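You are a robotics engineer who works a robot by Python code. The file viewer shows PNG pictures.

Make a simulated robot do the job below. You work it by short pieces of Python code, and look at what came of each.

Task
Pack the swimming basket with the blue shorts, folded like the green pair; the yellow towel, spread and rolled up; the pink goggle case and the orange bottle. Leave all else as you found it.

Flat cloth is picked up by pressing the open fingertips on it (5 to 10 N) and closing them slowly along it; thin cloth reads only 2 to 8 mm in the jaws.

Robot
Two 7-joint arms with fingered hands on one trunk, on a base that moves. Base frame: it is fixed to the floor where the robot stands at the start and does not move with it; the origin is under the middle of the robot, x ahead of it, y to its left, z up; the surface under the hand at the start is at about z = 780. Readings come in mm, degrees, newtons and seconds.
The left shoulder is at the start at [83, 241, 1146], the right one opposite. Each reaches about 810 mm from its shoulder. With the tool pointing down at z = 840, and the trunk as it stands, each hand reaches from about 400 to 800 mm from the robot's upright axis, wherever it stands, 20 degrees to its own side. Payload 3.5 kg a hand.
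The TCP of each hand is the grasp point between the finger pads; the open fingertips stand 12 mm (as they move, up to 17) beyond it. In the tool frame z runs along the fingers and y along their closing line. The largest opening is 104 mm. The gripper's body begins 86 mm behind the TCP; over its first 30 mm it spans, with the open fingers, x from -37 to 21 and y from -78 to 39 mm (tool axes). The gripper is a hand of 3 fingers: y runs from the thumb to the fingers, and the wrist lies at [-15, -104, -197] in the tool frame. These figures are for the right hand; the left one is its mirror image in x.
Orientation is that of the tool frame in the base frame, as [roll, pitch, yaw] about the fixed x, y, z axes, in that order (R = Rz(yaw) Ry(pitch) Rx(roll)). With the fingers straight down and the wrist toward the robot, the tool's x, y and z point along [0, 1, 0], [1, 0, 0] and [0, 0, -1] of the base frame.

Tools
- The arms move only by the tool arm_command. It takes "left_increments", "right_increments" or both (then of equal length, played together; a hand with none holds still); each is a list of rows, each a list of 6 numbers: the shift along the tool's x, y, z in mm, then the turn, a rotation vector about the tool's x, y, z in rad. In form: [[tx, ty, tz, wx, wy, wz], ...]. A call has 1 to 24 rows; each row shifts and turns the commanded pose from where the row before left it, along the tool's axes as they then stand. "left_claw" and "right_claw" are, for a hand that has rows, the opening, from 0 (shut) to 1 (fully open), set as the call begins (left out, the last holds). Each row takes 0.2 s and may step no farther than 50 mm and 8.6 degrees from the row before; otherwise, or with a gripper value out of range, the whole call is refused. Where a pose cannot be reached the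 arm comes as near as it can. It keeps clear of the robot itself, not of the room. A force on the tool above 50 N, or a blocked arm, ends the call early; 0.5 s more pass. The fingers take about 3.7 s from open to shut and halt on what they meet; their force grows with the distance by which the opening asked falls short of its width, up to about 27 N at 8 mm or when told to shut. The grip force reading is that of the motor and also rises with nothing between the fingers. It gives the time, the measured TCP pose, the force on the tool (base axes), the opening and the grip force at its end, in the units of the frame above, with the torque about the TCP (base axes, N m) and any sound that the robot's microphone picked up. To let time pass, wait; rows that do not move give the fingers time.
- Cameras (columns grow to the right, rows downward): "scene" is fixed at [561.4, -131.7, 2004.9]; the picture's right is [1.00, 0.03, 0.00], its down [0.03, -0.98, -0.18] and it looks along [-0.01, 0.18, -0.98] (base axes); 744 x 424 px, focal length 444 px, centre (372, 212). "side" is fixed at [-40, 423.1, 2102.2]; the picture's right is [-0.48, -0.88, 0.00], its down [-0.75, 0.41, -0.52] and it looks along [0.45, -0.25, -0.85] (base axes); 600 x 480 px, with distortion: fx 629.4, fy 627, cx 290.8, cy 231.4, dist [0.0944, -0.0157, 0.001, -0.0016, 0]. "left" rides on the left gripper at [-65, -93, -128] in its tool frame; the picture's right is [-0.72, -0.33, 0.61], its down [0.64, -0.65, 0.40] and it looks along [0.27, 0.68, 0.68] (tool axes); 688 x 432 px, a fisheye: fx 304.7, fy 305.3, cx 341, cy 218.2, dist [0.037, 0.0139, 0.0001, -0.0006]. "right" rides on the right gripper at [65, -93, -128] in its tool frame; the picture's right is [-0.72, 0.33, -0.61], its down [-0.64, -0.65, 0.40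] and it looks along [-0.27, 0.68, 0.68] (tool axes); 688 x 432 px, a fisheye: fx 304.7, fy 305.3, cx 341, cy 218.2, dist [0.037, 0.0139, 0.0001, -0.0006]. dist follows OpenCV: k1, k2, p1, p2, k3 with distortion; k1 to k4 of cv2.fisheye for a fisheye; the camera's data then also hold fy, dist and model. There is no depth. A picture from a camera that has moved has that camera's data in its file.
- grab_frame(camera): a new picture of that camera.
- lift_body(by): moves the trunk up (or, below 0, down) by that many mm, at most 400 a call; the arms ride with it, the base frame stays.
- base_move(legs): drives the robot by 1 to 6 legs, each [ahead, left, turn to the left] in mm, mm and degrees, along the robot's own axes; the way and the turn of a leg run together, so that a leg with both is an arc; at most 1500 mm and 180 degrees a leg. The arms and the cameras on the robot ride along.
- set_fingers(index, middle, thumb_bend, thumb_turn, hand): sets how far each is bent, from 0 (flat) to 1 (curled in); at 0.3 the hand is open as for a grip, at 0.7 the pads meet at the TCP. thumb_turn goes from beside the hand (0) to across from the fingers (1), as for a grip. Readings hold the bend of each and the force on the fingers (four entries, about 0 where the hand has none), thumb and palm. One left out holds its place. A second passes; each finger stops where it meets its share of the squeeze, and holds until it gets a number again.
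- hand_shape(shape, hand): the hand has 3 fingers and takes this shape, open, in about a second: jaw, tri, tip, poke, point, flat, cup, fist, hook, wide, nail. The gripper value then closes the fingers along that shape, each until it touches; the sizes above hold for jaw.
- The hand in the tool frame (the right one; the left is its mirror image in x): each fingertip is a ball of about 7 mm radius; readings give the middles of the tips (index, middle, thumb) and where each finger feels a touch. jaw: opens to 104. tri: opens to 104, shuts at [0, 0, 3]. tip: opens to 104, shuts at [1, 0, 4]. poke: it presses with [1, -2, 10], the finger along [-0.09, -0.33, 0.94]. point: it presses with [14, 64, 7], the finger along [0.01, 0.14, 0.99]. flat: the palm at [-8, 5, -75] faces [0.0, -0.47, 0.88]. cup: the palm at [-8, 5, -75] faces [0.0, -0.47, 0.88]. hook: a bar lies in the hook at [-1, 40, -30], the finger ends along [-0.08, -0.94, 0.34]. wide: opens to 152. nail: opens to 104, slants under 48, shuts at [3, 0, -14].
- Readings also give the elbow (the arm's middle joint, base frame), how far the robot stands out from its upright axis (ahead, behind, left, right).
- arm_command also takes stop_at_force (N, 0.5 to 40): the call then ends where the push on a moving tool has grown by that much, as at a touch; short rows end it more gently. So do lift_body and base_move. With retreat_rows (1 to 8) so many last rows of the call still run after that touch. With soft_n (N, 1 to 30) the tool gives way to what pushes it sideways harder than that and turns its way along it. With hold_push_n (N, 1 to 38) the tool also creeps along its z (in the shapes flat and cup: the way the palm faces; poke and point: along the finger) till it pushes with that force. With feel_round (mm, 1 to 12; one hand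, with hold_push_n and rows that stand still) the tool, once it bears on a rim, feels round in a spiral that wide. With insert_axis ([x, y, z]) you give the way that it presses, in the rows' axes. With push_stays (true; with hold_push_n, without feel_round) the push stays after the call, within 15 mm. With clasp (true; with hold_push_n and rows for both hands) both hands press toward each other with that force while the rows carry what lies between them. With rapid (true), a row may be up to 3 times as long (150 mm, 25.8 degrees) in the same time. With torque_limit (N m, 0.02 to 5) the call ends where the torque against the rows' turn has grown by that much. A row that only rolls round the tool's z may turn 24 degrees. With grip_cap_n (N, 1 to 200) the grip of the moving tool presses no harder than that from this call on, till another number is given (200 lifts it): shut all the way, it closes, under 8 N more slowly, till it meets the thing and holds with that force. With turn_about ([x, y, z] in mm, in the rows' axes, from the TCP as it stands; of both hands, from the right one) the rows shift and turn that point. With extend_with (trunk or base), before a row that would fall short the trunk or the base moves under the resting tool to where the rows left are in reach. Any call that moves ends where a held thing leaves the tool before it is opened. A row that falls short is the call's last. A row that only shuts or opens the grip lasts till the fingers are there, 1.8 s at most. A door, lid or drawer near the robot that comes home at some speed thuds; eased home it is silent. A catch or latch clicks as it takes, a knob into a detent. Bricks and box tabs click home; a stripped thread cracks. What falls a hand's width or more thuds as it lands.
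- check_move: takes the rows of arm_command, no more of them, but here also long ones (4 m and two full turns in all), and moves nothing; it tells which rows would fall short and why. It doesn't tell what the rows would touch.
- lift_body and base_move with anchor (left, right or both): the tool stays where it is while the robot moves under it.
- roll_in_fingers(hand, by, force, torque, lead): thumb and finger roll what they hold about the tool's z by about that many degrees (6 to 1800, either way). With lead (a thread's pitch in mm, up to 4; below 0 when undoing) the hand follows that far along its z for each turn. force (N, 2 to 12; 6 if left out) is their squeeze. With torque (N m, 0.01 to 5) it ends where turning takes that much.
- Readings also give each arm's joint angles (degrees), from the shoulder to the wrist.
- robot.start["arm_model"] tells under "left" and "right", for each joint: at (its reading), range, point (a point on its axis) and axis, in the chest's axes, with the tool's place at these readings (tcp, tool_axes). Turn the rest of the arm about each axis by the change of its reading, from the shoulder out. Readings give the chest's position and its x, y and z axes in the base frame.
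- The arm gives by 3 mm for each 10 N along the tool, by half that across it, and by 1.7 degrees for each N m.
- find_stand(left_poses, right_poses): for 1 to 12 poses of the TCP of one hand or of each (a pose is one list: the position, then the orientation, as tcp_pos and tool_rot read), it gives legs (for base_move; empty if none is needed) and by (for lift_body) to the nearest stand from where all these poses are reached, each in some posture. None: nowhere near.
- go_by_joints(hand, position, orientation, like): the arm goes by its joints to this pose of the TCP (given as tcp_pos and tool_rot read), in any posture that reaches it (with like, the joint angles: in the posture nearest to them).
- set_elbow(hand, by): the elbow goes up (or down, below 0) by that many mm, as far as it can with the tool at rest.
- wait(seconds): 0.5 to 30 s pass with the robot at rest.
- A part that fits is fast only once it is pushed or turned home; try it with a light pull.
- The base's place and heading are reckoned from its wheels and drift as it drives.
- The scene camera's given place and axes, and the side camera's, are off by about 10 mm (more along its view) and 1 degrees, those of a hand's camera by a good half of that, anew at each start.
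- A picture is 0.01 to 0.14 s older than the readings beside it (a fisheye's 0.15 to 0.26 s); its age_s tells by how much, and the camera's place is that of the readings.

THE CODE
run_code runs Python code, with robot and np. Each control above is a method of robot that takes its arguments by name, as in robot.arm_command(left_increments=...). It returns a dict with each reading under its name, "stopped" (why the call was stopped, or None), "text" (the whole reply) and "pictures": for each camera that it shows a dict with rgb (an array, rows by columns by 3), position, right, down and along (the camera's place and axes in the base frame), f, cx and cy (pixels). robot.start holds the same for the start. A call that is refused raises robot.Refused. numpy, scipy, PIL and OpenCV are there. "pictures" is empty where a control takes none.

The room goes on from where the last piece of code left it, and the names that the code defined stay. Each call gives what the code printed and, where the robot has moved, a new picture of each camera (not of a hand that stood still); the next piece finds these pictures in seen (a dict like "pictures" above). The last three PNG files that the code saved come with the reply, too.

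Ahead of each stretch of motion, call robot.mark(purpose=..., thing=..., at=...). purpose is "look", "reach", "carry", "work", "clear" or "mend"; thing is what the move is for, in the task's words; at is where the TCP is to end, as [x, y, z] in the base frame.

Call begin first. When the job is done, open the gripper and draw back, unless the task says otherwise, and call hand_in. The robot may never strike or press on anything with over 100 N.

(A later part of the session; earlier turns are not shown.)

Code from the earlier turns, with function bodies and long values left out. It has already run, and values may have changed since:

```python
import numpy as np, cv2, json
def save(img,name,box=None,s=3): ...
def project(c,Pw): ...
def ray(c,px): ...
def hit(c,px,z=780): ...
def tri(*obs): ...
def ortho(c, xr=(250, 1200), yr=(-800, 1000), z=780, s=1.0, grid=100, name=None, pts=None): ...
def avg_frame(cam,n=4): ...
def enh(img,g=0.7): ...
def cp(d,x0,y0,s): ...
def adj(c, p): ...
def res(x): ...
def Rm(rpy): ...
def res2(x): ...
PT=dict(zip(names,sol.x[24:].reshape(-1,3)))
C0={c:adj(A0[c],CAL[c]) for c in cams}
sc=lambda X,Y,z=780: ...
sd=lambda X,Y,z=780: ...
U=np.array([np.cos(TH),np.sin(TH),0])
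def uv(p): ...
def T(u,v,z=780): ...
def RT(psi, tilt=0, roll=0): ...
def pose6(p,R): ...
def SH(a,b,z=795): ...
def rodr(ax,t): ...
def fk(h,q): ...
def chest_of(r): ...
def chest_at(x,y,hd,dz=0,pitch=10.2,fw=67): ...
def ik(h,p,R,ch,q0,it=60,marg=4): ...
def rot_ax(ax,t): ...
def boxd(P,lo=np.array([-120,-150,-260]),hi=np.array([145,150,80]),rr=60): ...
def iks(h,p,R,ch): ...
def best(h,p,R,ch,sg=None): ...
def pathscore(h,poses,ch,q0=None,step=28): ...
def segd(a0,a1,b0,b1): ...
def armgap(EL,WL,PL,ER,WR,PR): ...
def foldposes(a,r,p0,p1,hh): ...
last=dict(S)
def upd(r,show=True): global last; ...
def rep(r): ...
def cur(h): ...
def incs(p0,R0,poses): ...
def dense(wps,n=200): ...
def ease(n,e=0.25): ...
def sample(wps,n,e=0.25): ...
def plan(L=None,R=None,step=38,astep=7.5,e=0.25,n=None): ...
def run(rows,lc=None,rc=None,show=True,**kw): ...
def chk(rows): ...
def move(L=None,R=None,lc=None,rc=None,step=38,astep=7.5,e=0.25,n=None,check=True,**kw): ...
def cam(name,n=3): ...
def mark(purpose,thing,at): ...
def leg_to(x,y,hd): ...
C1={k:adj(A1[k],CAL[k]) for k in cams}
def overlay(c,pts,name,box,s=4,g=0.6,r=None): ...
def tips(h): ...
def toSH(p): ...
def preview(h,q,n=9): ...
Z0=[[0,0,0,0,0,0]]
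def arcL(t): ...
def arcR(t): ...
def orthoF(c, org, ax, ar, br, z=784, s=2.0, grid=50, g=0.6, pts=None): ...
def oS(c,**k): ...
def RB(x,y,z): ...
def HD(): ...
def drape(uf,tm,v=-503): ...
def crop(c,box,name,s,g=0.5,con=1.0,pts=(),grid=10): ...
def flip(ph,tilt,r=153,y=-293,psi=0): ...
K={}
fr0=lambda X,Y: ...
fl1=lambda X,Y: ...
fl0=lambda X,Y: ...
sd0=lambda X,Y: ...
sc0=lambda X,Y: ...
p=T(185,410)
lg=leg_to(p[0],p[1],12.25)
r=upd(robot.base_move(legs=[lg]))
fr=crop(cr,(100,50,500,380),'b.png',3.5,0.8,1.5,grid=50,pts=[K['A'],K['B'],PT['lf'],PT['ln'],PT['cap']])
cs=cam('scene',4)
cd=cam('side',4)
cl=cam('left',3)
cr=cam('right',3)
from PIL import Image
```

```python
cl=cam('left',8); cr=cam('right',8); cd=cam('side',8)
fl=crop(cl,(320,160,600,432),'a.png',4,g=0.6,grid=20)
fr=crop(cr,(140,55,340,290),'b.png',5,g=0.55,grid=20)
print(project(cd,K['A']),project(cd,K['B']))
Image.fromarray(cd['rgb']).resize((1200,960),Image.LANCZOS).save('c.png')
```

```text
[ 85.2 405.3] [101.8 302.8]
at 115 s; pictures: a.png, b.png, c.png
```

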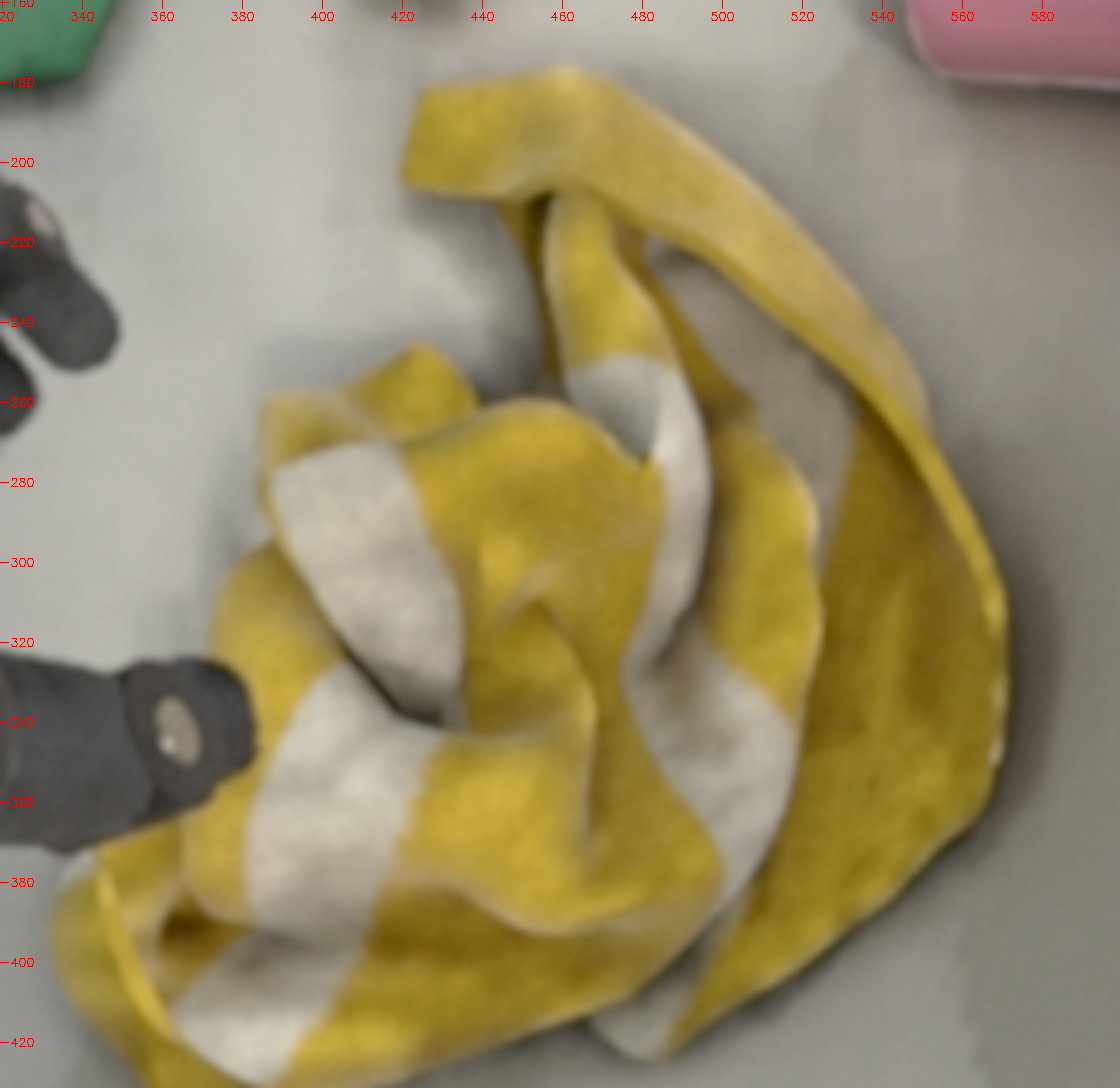

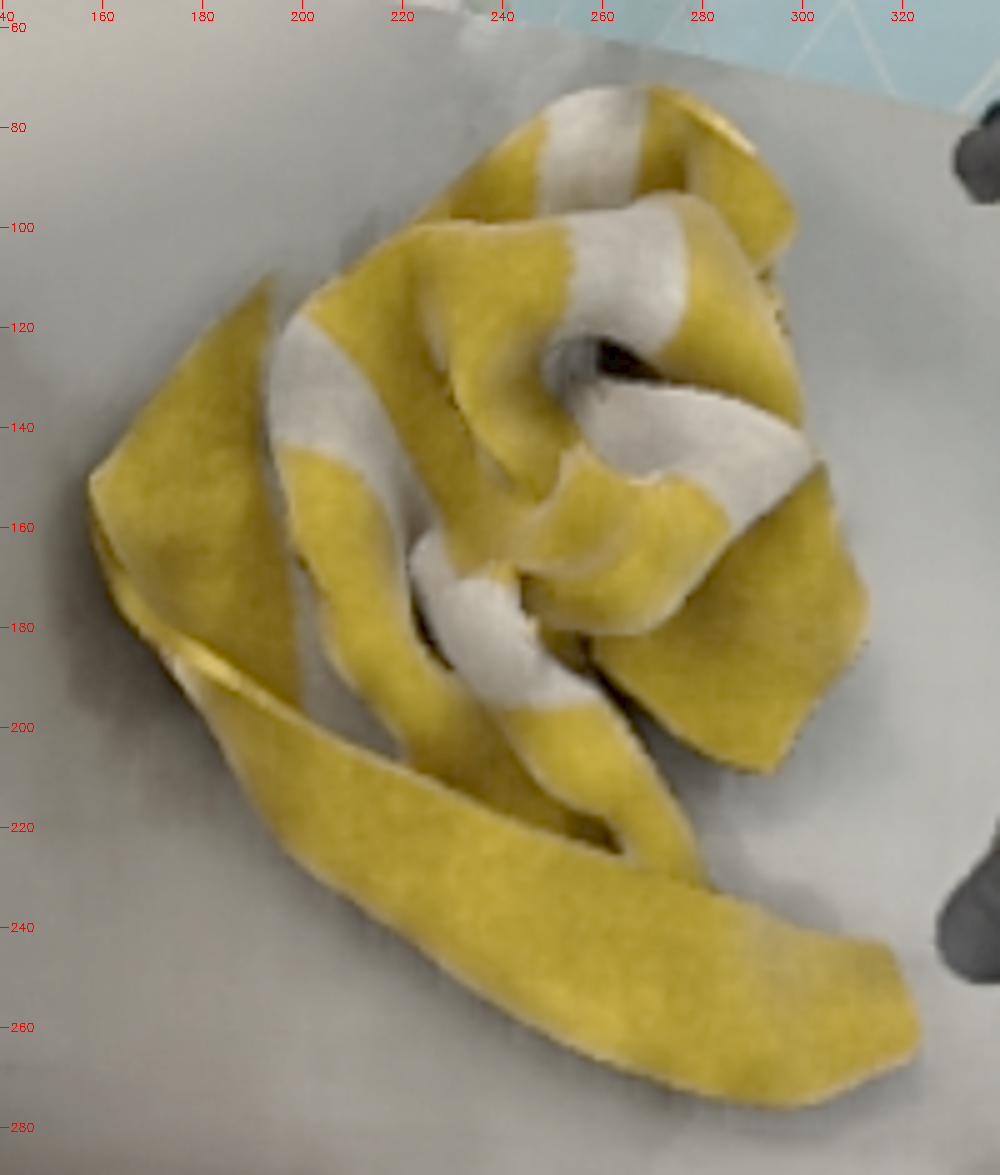

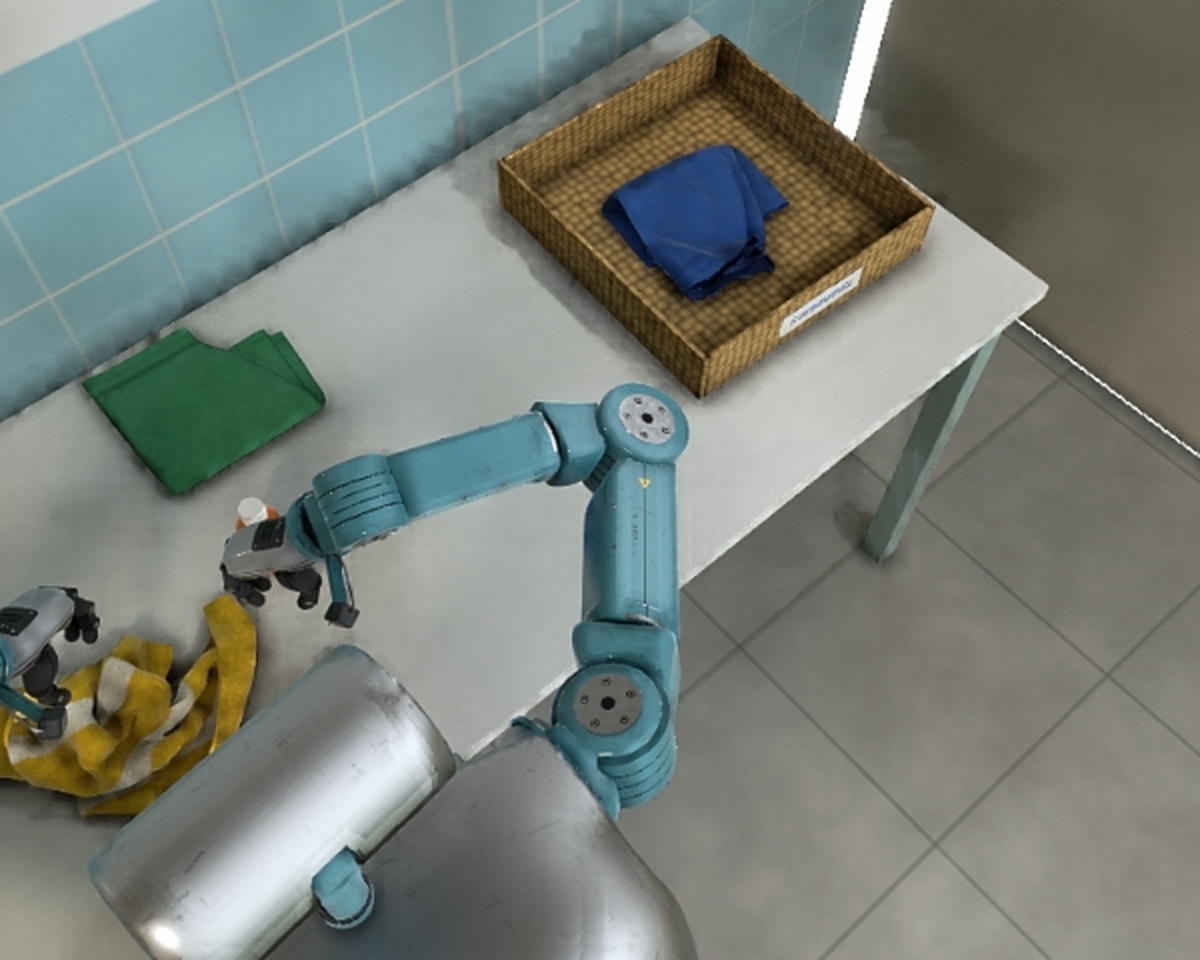

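```python
F={'F1':((518,342),(195,143)),'F2':((498,392),(201,117)),'F3':((418,382),(253,99)),'F4':((382,388),(275,94)),'F5':((392,428),(248,78)),'F6':((362,413),(268,72)),'F7':((417,270),(285,161)),'F8':((387,277),(303,145)),
'D':((425,246),(293,208)),'D2':((386,260),(313,178)),'B':((420,205),(317,244)),'B2':((425,181),(323,264)),'A':((565,360),(158,150)),'s1':((485,424),(194,108)),'r2':((472,249),(248,196)),'fe':((345,371),(298,100)),'tip':((453,309),(254,144)),'k':((480,275),(242,169))}
P3={}
for k,(a,b) in F.items():
    p,e=tri((cl,a),(cr,b)); P3[k]=p; print(k,np.round(uv(p)),round(p[2]),e)
for a,b in [('F1','F2'),('F2','F3'),('F3','F4'),('F5','F6'),('F7','F8'),('F8','D2'),('D','D2'),('F6','fe')]: print(a,b,np.linalg.norm(P3[a]-P3[b]).round())
ia=orthoF(cl,np.zeros(3),U,(560,860),(260,680),z=800,s=2.2)
ib=orthoF(cr,np.zeros(3),U,(560,860),(260,680),z=800,s=2.2)
Image.fromarray(np.vstack([ia,ib])).save('a.png')
```

```text
F1 [638. 482. 814.] 814 [0.1, 0.1]
F2 [649. 523. 812.] 812 [4.0, 4.0]
F3 [707. 528. 845.] 845 [3.8, 3.8]
F4 [740. 542. 845.] 845 [6.8, 6.8]
F5 [719. 575. 836.] 836 [1.2, 1.2]
F6 [736. 566. 860.] 860 [0.2, 0.2]
F7 [729. 437. 844.] 844 [0.4, 0.4]
F8 [749. 450. 859.] 859 [0.5, 0.5]
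D [754. 397. 794.] 794 [1.3, 1.3]
D2 [780. 424. 822.] 822 [0.7, 0.7]
B [773. 345. 791.] 791 [1.6, 1.6]
B2 [767. 317. 797.] 797 [0.2, 0.2]
A [599. 490. 791.] 791 [1.4, 1.4]
s1 [654. 557. 789.] 789 [1.7, 1.7]
r2 [687. 408. 819.] 819 [3.7, 3.7]
fe [785. 542. 840.] 840 [4.6, 4.6]
tip [695. 464. 839.] 839 [3.3, 3.3]
k [675. 434. 835.] 835 [0.7, 0.7]
F1 F2 43.0
F2 F3 67.0
F3 F4 36.0
F5 F6 31.0
F7 F8 28.0
F8 D2 55.0
D D2 47.0
F6 fe 58.0
at 115 s; pictures: a.png
```

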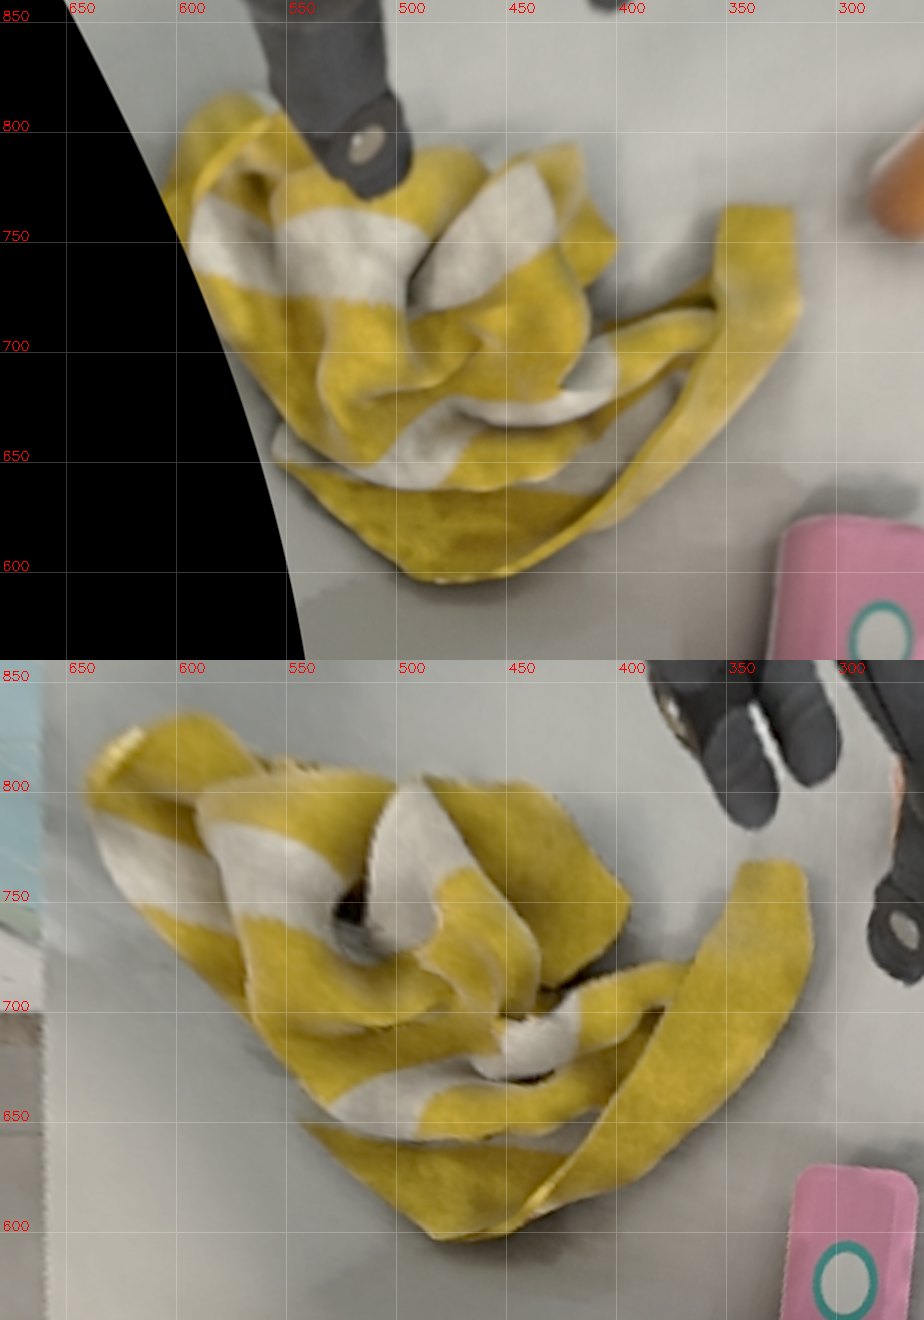

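```python
ch=chest_of(last); print(last['robot x, y, heading'], ch[0] if isinstance(ch,tuple) else ch)
def RTt(ps,tilt=0,roll=0): return RT(ps+12.25,tilt,roll)
def b_(h,u,v,z,ps,tilt=0,roll=0,c=None):
    m,q,E,W=best(h,T(u,v,z),RTt(ps,tilt,roll),c if c is not None else ch,-1)
    print(h,(u,v,z,ps,tilt,roll),'margin',round(m,1),None if q is None else np.round(q), None if E is None else (np.round(uv(E)),round(E[2])))
for ps in (0,15,30): b_('left',774,342,795,ps)
for ps in (0,15): b_('left',774,342,900,ps)
for a in [(570,470,950,-45),(620,520,950,-45),(620,520,950,-20),(600,500,950,-30),(640,540,930,-30)]: b_('left',*a)
for ps in (60,75,90): b_('right',754,392,795,ps); b_('right',754,392,940,ps)
b_('right',690,110,980,70); b_('right',690,130,980,60)
```

```text
[98.7, 438.9, 12.7] [ 175.8  457.7 1100.1]
left (774, 342, 795, 0, 0, 0) margin 22.5 [ 89.  -1. -91.  76.  40. -78.  82.] (array([ 579.,  621., 1021.]), 1021)
left (774, 342, 795, 15, 0, 0) margin 16.9 [ 87.  -6. -89.  70.  37. -88.  92.] (array([ 573.,  592., 1015.]), 1015)
left (774, 342, 795, 30, 0, 0) margin 10.5 [ 89. -12. -91.  60.  40. -94. 103.] (array([ 567.,  559., 1023.]), 1023)
left (774, 342, 900, 0, 0, 0) margin 23.4 [104.   0. -90.  80.  54. -83.  81.] (array([ 589.,  625., 1098.]), 1098)
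left (774, 342, 900, 15, 0, 0) margin 17.9 [105.  -5. -92.  74.  55. -91.  94.] (array([ 585.,  597., 1102.]), 1102)
left (570, 470, 950, -45, 0, 0) margin 2.2 [  67.   21.  -40.  142.   58. -113.   40.] (array([531., 744., 943.]), 943)
left (620, 520, 950, -45, 0, 0) margin 9.6 [  66.   33.  -34.  134.   64. -103.   28.] (array([509., 803., 955.]), 955)
left (620, 520, 950, -20, 0, 0) margin 5.1 [  77.   35.  -50.  139.   56. -108.   61.] (array([528., 808., 999.]), 999)
left (600, 500, 950, -30, 0, 0) margin 3.4 [  73.   31.  -46.  141.   57. -109.   53.] (array([530., 789., 979.]), 979)
left (640, 540, 930, -30, 0, 0) margin 8.9 [  62.   34.  -34.  135.   53. -105.   36.] (array([497., 805., 941.]), 941)
right (754, 392, 795, 60, 0, 0) margin 49.7 [ 88.  27. -88.  89.  75. -48.   4.] (array([ 563.,   61., 1023.]), 1023)
right (754, 392, 940, 60, 0, 0) margin 50.8 [109.  28. -90.  92.  92. -56.   5.] (array([ 569.,   56., 1122.]), 1122)
right (754, 392, 795, 75, 0, 0) margin 47.7 [ 89.  25. -88.  81.  92. -49. -24.] (array([ 568.,   71., 1027.]), 1027)
right (754, 392, 940, 75, 0, 0) margin 49.0 [109.  26. -90.  84. 106. -57. -20.] (array([ 572.,   65., 1123.]), 1123)
right (754, 392, 795, 90, 0, 0) margin 39.2 [  99.   20. -103.   71.  121.  -48.  -53.] (array([ 581.,   94., 1066.]), 1066)
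right (754, 392, 940, 90, 0, 0) margin 43.7 [108.  22. -90.  75. 118. -64. -42.] (array([ 579.,   83., 1121.]), 1121)
right (690, 110, 980, 70, 0, 0) margin 43.2 [117.  70. -92.  99. 121. -72. -42.] (array([ 417., -104., 1125.]), 1125)
right (690, 130, 980, 60, 0, 0) margin 38.0 [ 124.   71. -100.  106.  115.  -64.  -27.] (array([ 410., -105., 1136.]), 1136)
at 115 s; pictures: none, as the robot has not moved
```

```python
mark('reach','yellow towel',T(774,342,797))
r=move(L=[(T(748,385,925),RTt(-5)),(T(772,342,845),RTt(15))],R=[(T(680,170,972),RTt(58)),(T(700,125,975),RTt(68))],lc=0.30,rc=0.30)
cl=cam('left',5); cr=cam('right',5)
tl=tips('left')
Bp=T(773,345,791)
print(project(cl,Bp),project(cr,Bp))
x,y=project(cl,Bp); fl=crop(cl,(int(x)-90,int(y)-70,int(x)+90,int(y)+70),'a.png',6,g=0.6,pts=[Bp,T(767,317,797)]+[np.r_[t[:2],790] for t in tl],grid=20)
x,y=project(cr,Bp); fr=crop(cr,(int(x)-70,int(y)-60,int(x)+70,int(y)+60),'b.png',7,g=0.6,pts=[Bp,T(767,317,797)]+[np.r_[t[:2],790] for t in tl],grid=20)
print([np.round(uv(t)) for t in tl])
```

```text
every row is in reach
t 117.9 stopped: None
  left [682.0, 498.3, 845.1] [-179.8, 0.0, 117.1] F [0.6, 0.6, 0.4] open 29.2 grip 0.2 q [93.0, -5.0, -87.0, 73.0, 42.0, -92.0, 91.0]
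  right [657.3, 270.4, 974.9] [-179.9, -0.1, 170.3] F [-0.9, 0.3, 0.6] open 30.3 grip 0.1 q [85.0, 64.0, -52.0, 99.0, 106.0, -82.0, -33.0]
  >> left joints allow a turn about the tool's z of: [120.0, -30.0] | right joints allow a turn about the tool's z of: [210.0, -140.0]
[390.  305.5] [307.  178.5]
[array([795., 342., 841.]), array([791., 359., 841.]), array([750., 336., 843.])]
at 118 s; pictures: scene, right, left, side, a.png, b.png
```

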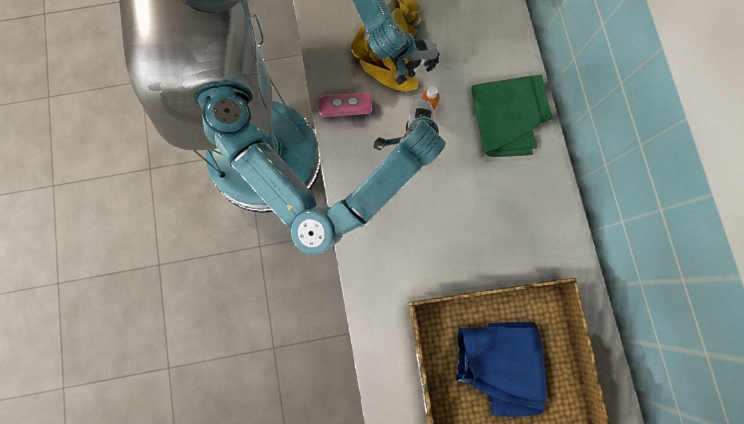

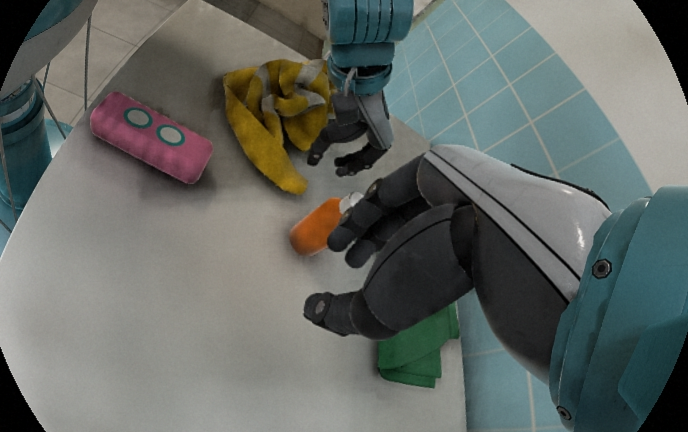

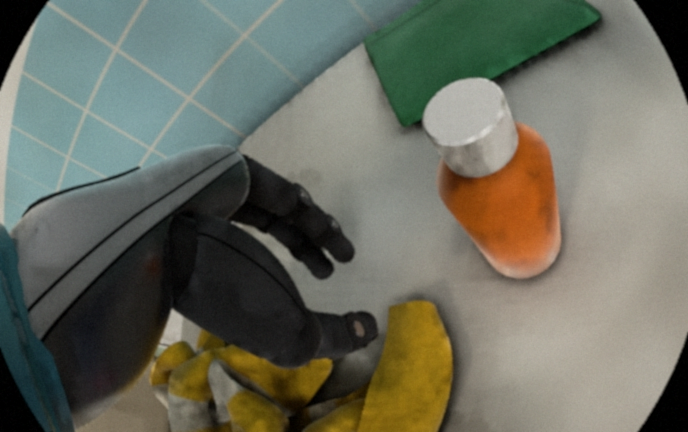

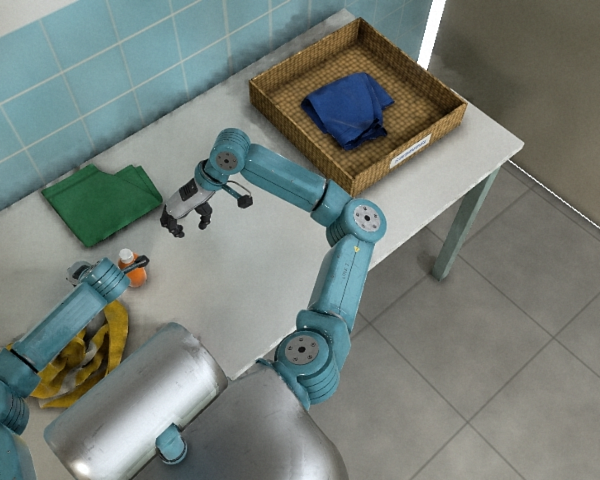

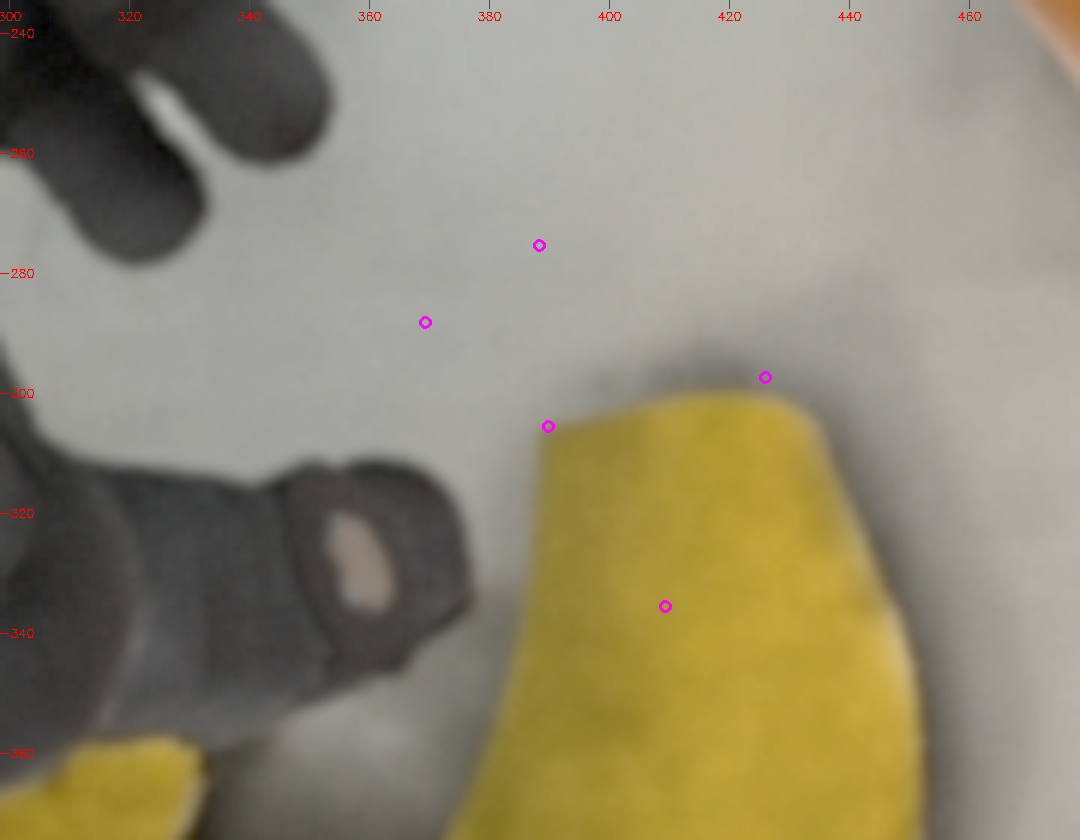

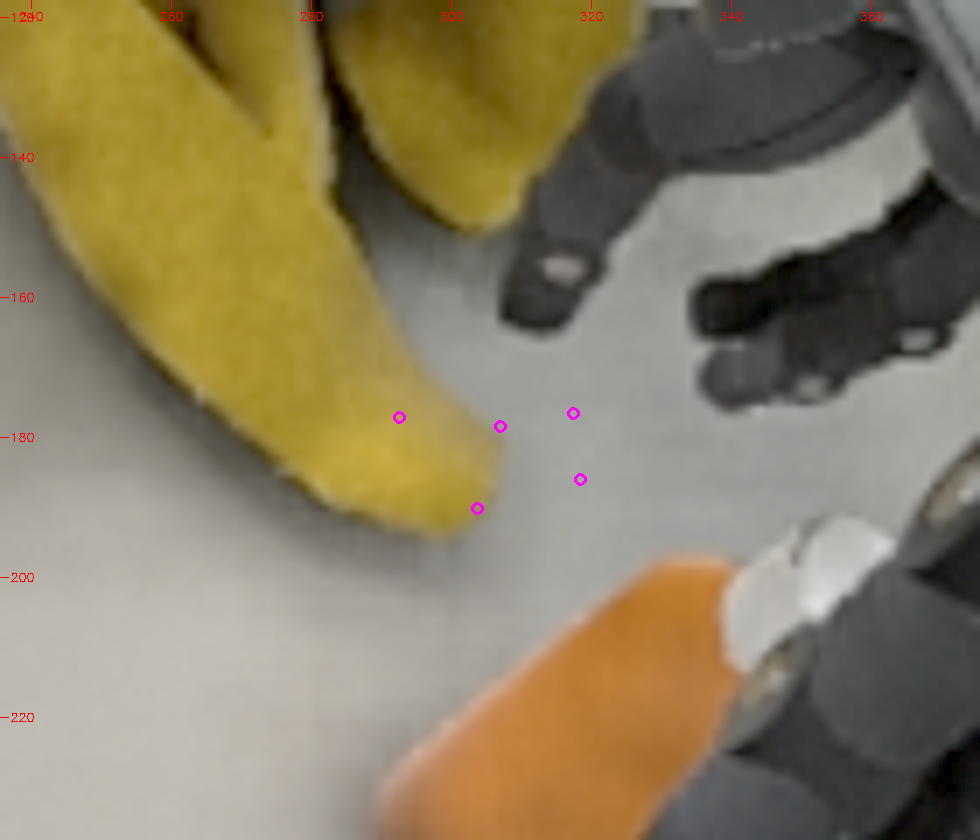

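```python
r=move(L=[(T(773,340,800),RTt(15))],step=14,check=False,stop_at_force=10)
mark('work','yellow towel',T(765,338,795))
r=upd(robot.arm_command(left_increments=Z0*4,hold_push_n=6))
r=upd(robot.arm_command(left_increments=[[0,-1.6,0,0,0,0]]*5+Z0*3,left_claw=0,hold_push_n=6))
cl=cam('left',4); cr=cam('right',4)
Bp=cur('left')[0]
x,y=project(cl,Bp); fl=crop(cl,(int(x)-90,int(y)-70,int(x)+90,int(y)+70),'a.png',6,g=0.6,grid=20)
x,y=project(cr,Bp); fr=crop(cr,(int(x)-70,int(y)-60,int(x)+70,int(y)+60),'b.png',7,g=0.6,grid=20)
```

```text
t 120.1 stopped: None
  left [682.8, 496.4, 799.8] [-179.9, 0.0, 117.4] F [-0.3, 0.5, 1.7] open 29.4 grip 0.0 q [89.0, -6.0, -91.0, 70.0, 40.0, -88.0, 94.0]
  right [657.2, 270.7, 974.8] [-179.8, 0.0, 170.2] F [-0.6, 0.4, 0.5] open 30.3 grip 0.1 q [86.0, 64.0, -52.0, 99.0, 106.0, -82.0, -33.0]
  >> left joints allow a turn about the tool's z of: [120.0, -30.0]
t 121.4 stopped: None
  left [682.6, 496.5, 796.9] [179.7, -0.1, 117.4] F [-1.1, 0.5, 5.2] open 30.1 grip 0.2 q [89.0, -6.0, -91.0, 70.0, 39.0, -88.0, 94.0]
  right [656.9, 270.7, 974.9] [-179.8, 0.0, 170.2] F [-0.7, 0.4, 0.4] open 30.3 grip 0.1 q [86.0, 64.0, -52.0, 99.0, 106.0, -82.0, -33.0]
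  >> left joints allow a turn about the tool's z of: [120.0, -30.0]
t 123.5 stopped: None
  left [676.0, 492.8, 794.7] [179.7, -0.1, 117.5] F [0.6, 0.9, 2.8] open 0.0 grip 26.8 q [88.0, -6.0, -91.0, 71.0, 39.0, -89.0, 95.0]
  right [657.1, 270.7, 974.9] [-179.8, 0.0, 170.2] F [-0.6, 0.5, 0.5] open 30.3 grip 0.0 q [86.0, 64.0, -52.0, 99.0, 106.0, -82.0, -33.0]
  >> left joints allow a turn about the tool's z of: [120.0, -30.0]
at 124 s; pictures: scene, left, side, a.png, b.png
```

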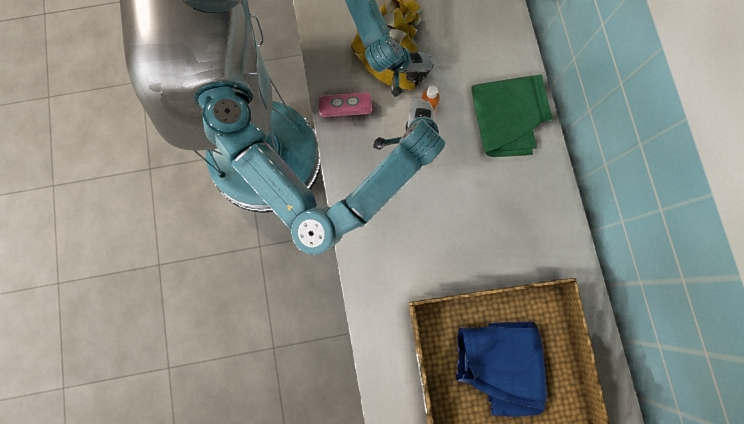

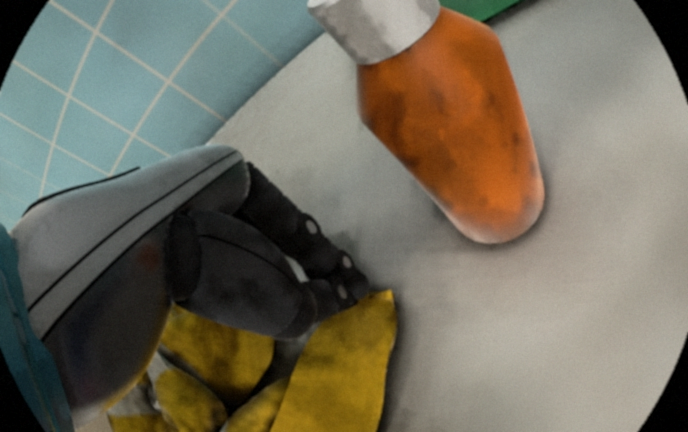

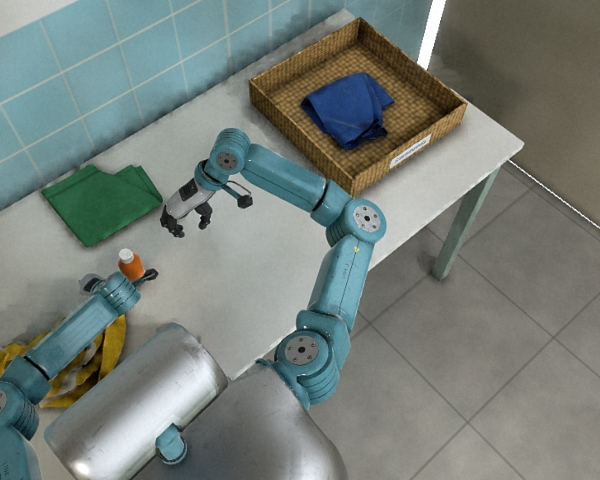

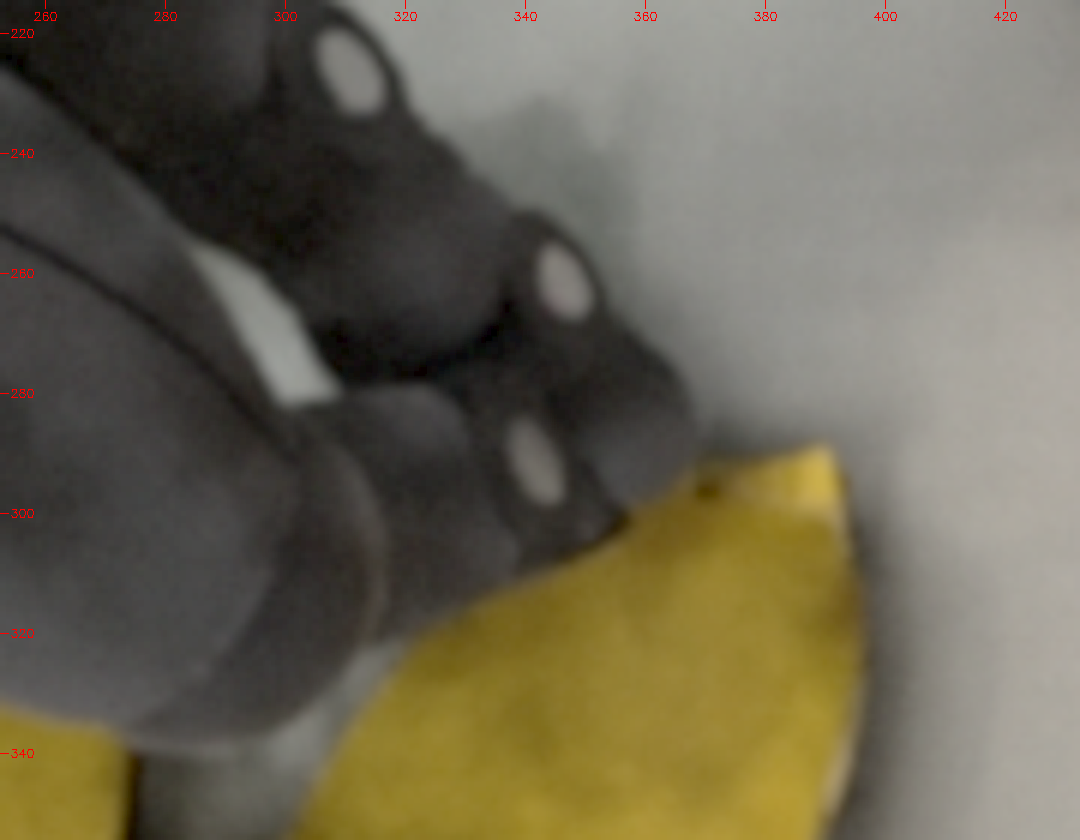

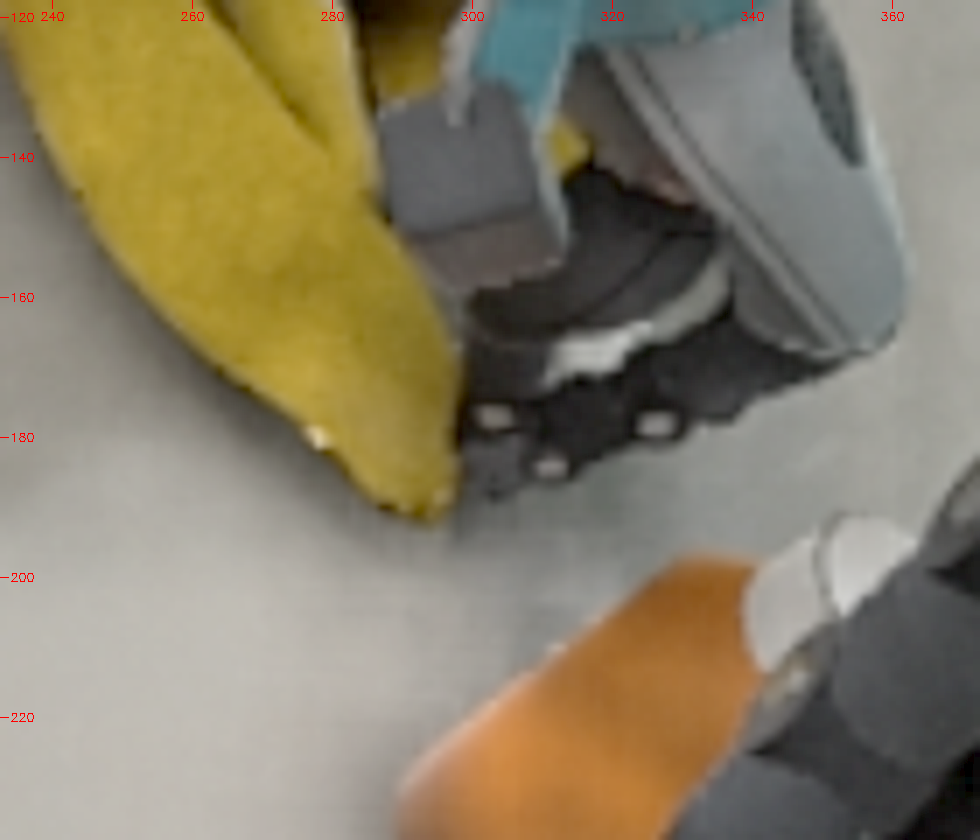

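```python
ch=chest_of(last)
for a in [(610,530,935,-30),(620,530,935,-40),(620,530,935,-40,-10),(620,530,935,-40,10),(620,530,935,-40,0,-12),(620,530,935,-40,0,12)]: b_('left',*a)
Lw=[(T(755,348,850),RTt(12)),(T(690,430,915),RTt(-12)),(T(625,525,935),RTt(-40))]
Rw=[(T(708,150,972),RTt(70)),(T(725,230,962),RTt(76)),(T(748,345,935),RTt(82))]
ps,rows=plan(Lw,Rw,step=26); print(len(rows['left'])); chk(rows)
def handpts(h,p,R):
    s=1 if h=='right' else -1
    P=np.array([[0,0,0],[0,40,-35],[0,50,-70],[0,25,-100],[0,-45,-50],[0,-60,-100],[s*65,-93,-128],[-15*s,-104,-197],[-8*s,-65,-150]])
    rad=np.array([15,25,28,30,18,28,25,55,42])
    return p+P@R.T,rad
def gap(pl,pr):
    A,ra=handpts('left',*pl); B,rb=handpts('right',*pr)
    return (np.linalg.norm(A[:,None]-B[None],axis=2)-ra[:,None]-rb[None]).min()
print([round(gap(a,b)) for a,b in zip(ps['left'],ps['right'])])
print(gap(Lw[-1],(T(754,392,900),RTt(85))),gap(Lw[-1],(T(754,392,795),RTt(85))))
```

```text
left (610, 530, 935, -30, 0, 0) margin 3.1 [  62.   32.  -35.  141.   54. -110.   42.] (array([502., 796., 939.]), 939)
left (620, 530, 935, -40, 0, 0) margin 7.4 [  59.   31.  -30.  137.   58. -107.   28.] (array([496., 793., 928.]), 928)
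left (620, 530, 935, -40, -10, 0) margin 14.9 [  78.   38.  -50.  129.   71. -100.   37.] (array([ 522.,  821., 1006.]), 1006)
left (620, 530, 935, -40, 10, 0) margin 0.9 [ 51.  36. -26. 143.  53. -96.  27.] (array([463., 818., 913.]), 913)
left (620, 530, 935, -40, 0, -12) margin 12.3 [ 57.  36. -27. 132.  69. -97.  30.] (array([480., 819., 933.]), 933)
left (620, 530, 935, -40, 0, 12) margin 3.2 [  66.   31.  -41.  141.   49. -111.   30.] (array([514., 791., 950.]), 950)
17
every row is in reach
[69, 58, 45, 34, 35, 48, 65, 68, 67, 65, 61, 59, 61, 66, 71, 75, 78]
57.43171185128965 95.06589836155894
at 124 s; pictures: scene, side
```

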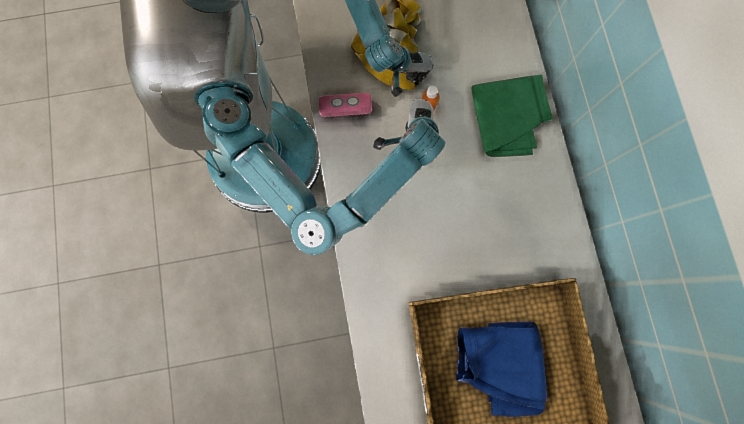

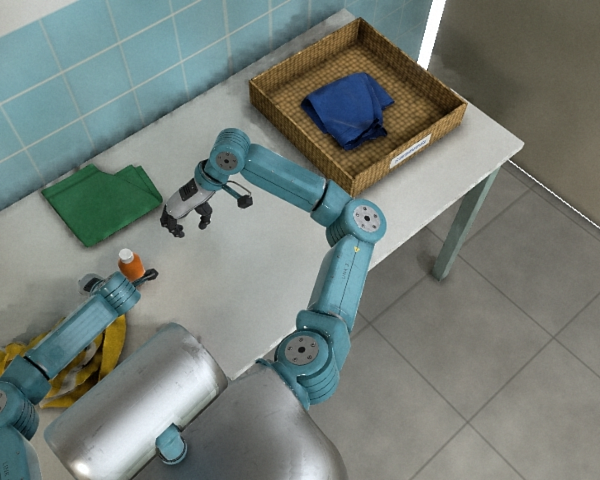

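```python
mark('work','yellow towel',T(625,525,935))
r=move(L=[(T(759,344,830),RTt(14)),(T(738,368,878),RTt(5))],step=22,check=False)
cl=cam('left',4); cr=cam('right',4)
Bp=cur('left')[0]
x,y=project(cr,Bp); fr=crop(cr,(int(x)-110,int(y)-90,int(x)+70,int(y)+90),'b.png',5,g=0.6,grid=20)
```

```text
t 125.3 stopped: None
  left [643.7, 515.9, 878.1] [-179.9, 0.0, 107.3] F [0.0, 0.4, 0.1] open 0.7 grip 2.7 q [96.0, 5.0, -85.0, 92.0, 45.0, -95.0, 88.0]
  right [657.2, 270.6, 974.7] [-179.8, -0.1, 170.2] F [-0.6, 0.4, 0.5] open 30.3 grip 0.0 q [86.0, 64.0, -52.0, 99.0, 106.0, -82.0, -33.0]
  >> left joints allow a turn about the tool's z of: [140.0, -70.0]
at 125 s; pictures: scene, left, side, b.png
```

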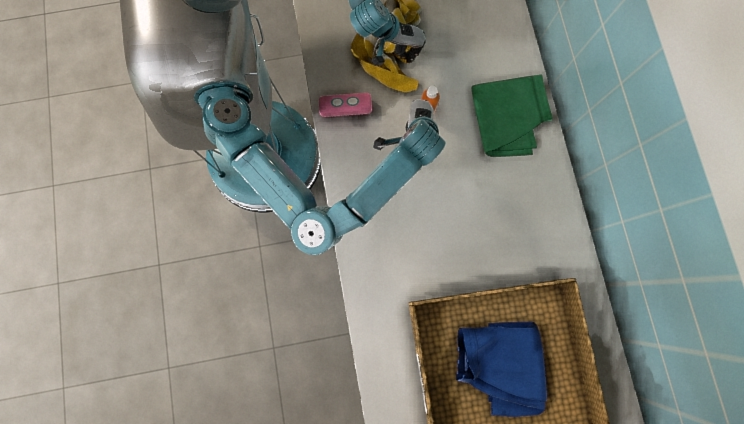

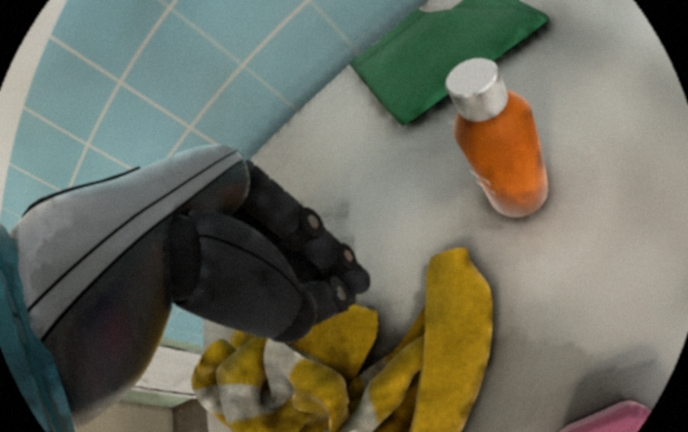

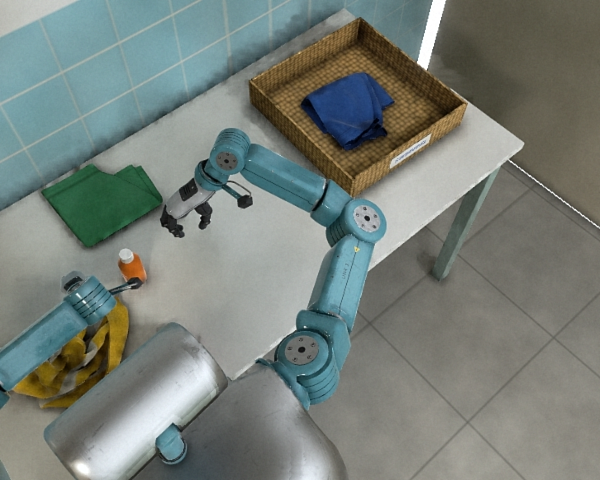

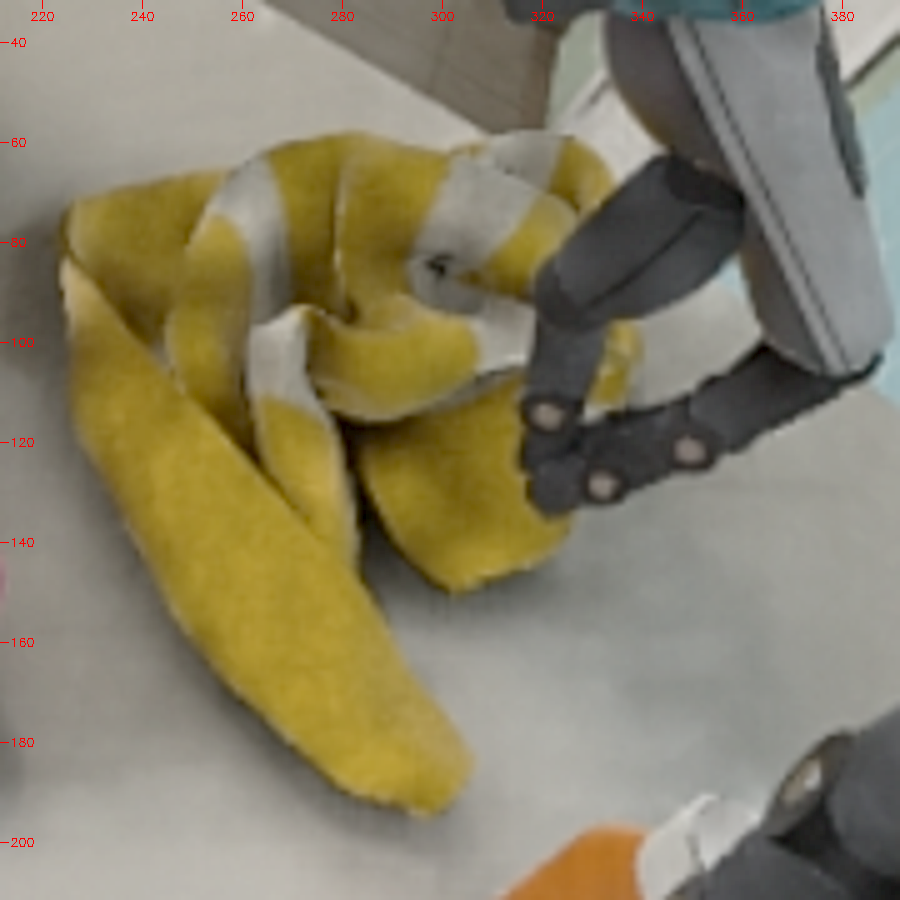

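```python
cl=cam('left',8); cr=cam('right',8)
fl=crop(cl,(370,225,510,385),'a.png',6,g=0.55,grid=10,pts=[Bp for Bp in (T(773,345,791),T(767,317,797))])
ia=orthoF(cl,np.zeros(3),U,(660,810),(280,440),z=790,s=5,grid=10)
ib=orthoF(cr,np.zeros(3),U,(660,810),(280,440),z=790,s=5,grid=10)
Image.fromarray(np.hstack([ia,ib])).save('b.png')
print(last['text'])
```

```text
t: 125.3
left_tcp_pos: [643.7, 515.9, 878.1]
left_tool_rot: [-179.9, 0.0, 107.3]
left_ft_force: [0.0, 0.4, 0.1]
left_moment: [-0.05, 0.0, -0.03]
left_opening: 0.7
left_finger_force: 2.7
left_shape: jaw
left_bend: [0.71, 0.71, 0.67, 1.0]
left_finger forces: [0.0, 0.1, 0.0, 0.0, 0.1, 0.1]
left_fingertips: [[-8.0, 2.6, 4.3], [11.5, 3.7, 3.7], [1.6, -5.0, -0.2]]
left_joint angles: [95.5, 4.8, -85.0, 92.2, 45.4, -94.6, 88.4]
left_elbow: [437.0, 759.0, 1057.0]
right_tcp_pos: [657.2, 270.6, 974.7]
right_tool_rot: [-179.8, -0.1, 170.2]
right_ft_force: [-0.6, 0.4, 0.5]
right_moment: [-0.09, -0.08, -0.04]
right_opening: 30.3
right_finger_force: 0.0
right_shape: jaw
right_bend: [0.58, 0.58, 0.59, 1.0]
right_finger forces: [0.1, 0.1, 0.1, 0.0, 0.1, 0.0]
right_fingertips: [[5.4, 23.5, 4.0], [-11.3, 22.0, 4.3], [-0.4, -22.8, 2.5]]
right_joint angles: [85.5, 63.9, -51.9, 99.4, 106.2, -82.2, -32.7]
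right_elbow: [451.0, 5.0, 1066.0]
left joints allow a turn about the tool's z of: [140.0, -70.0]
trunk travel left (down, up): [-194.0, 560.0]
robot x, y, heading: [98.6, 439.1, 12.7]
stands out: [600.0, 240.0, 300.0, 570.0]
chest position: [175.8, 457.8, 1099.8]
chest axes: [[0.9505, 0.2111, -0.2281], [-0.2169, 0.9762, 0.0], [0.2227, 0.0495, 0.9736]]
at 125 s; pictures: a.png, b.png
```

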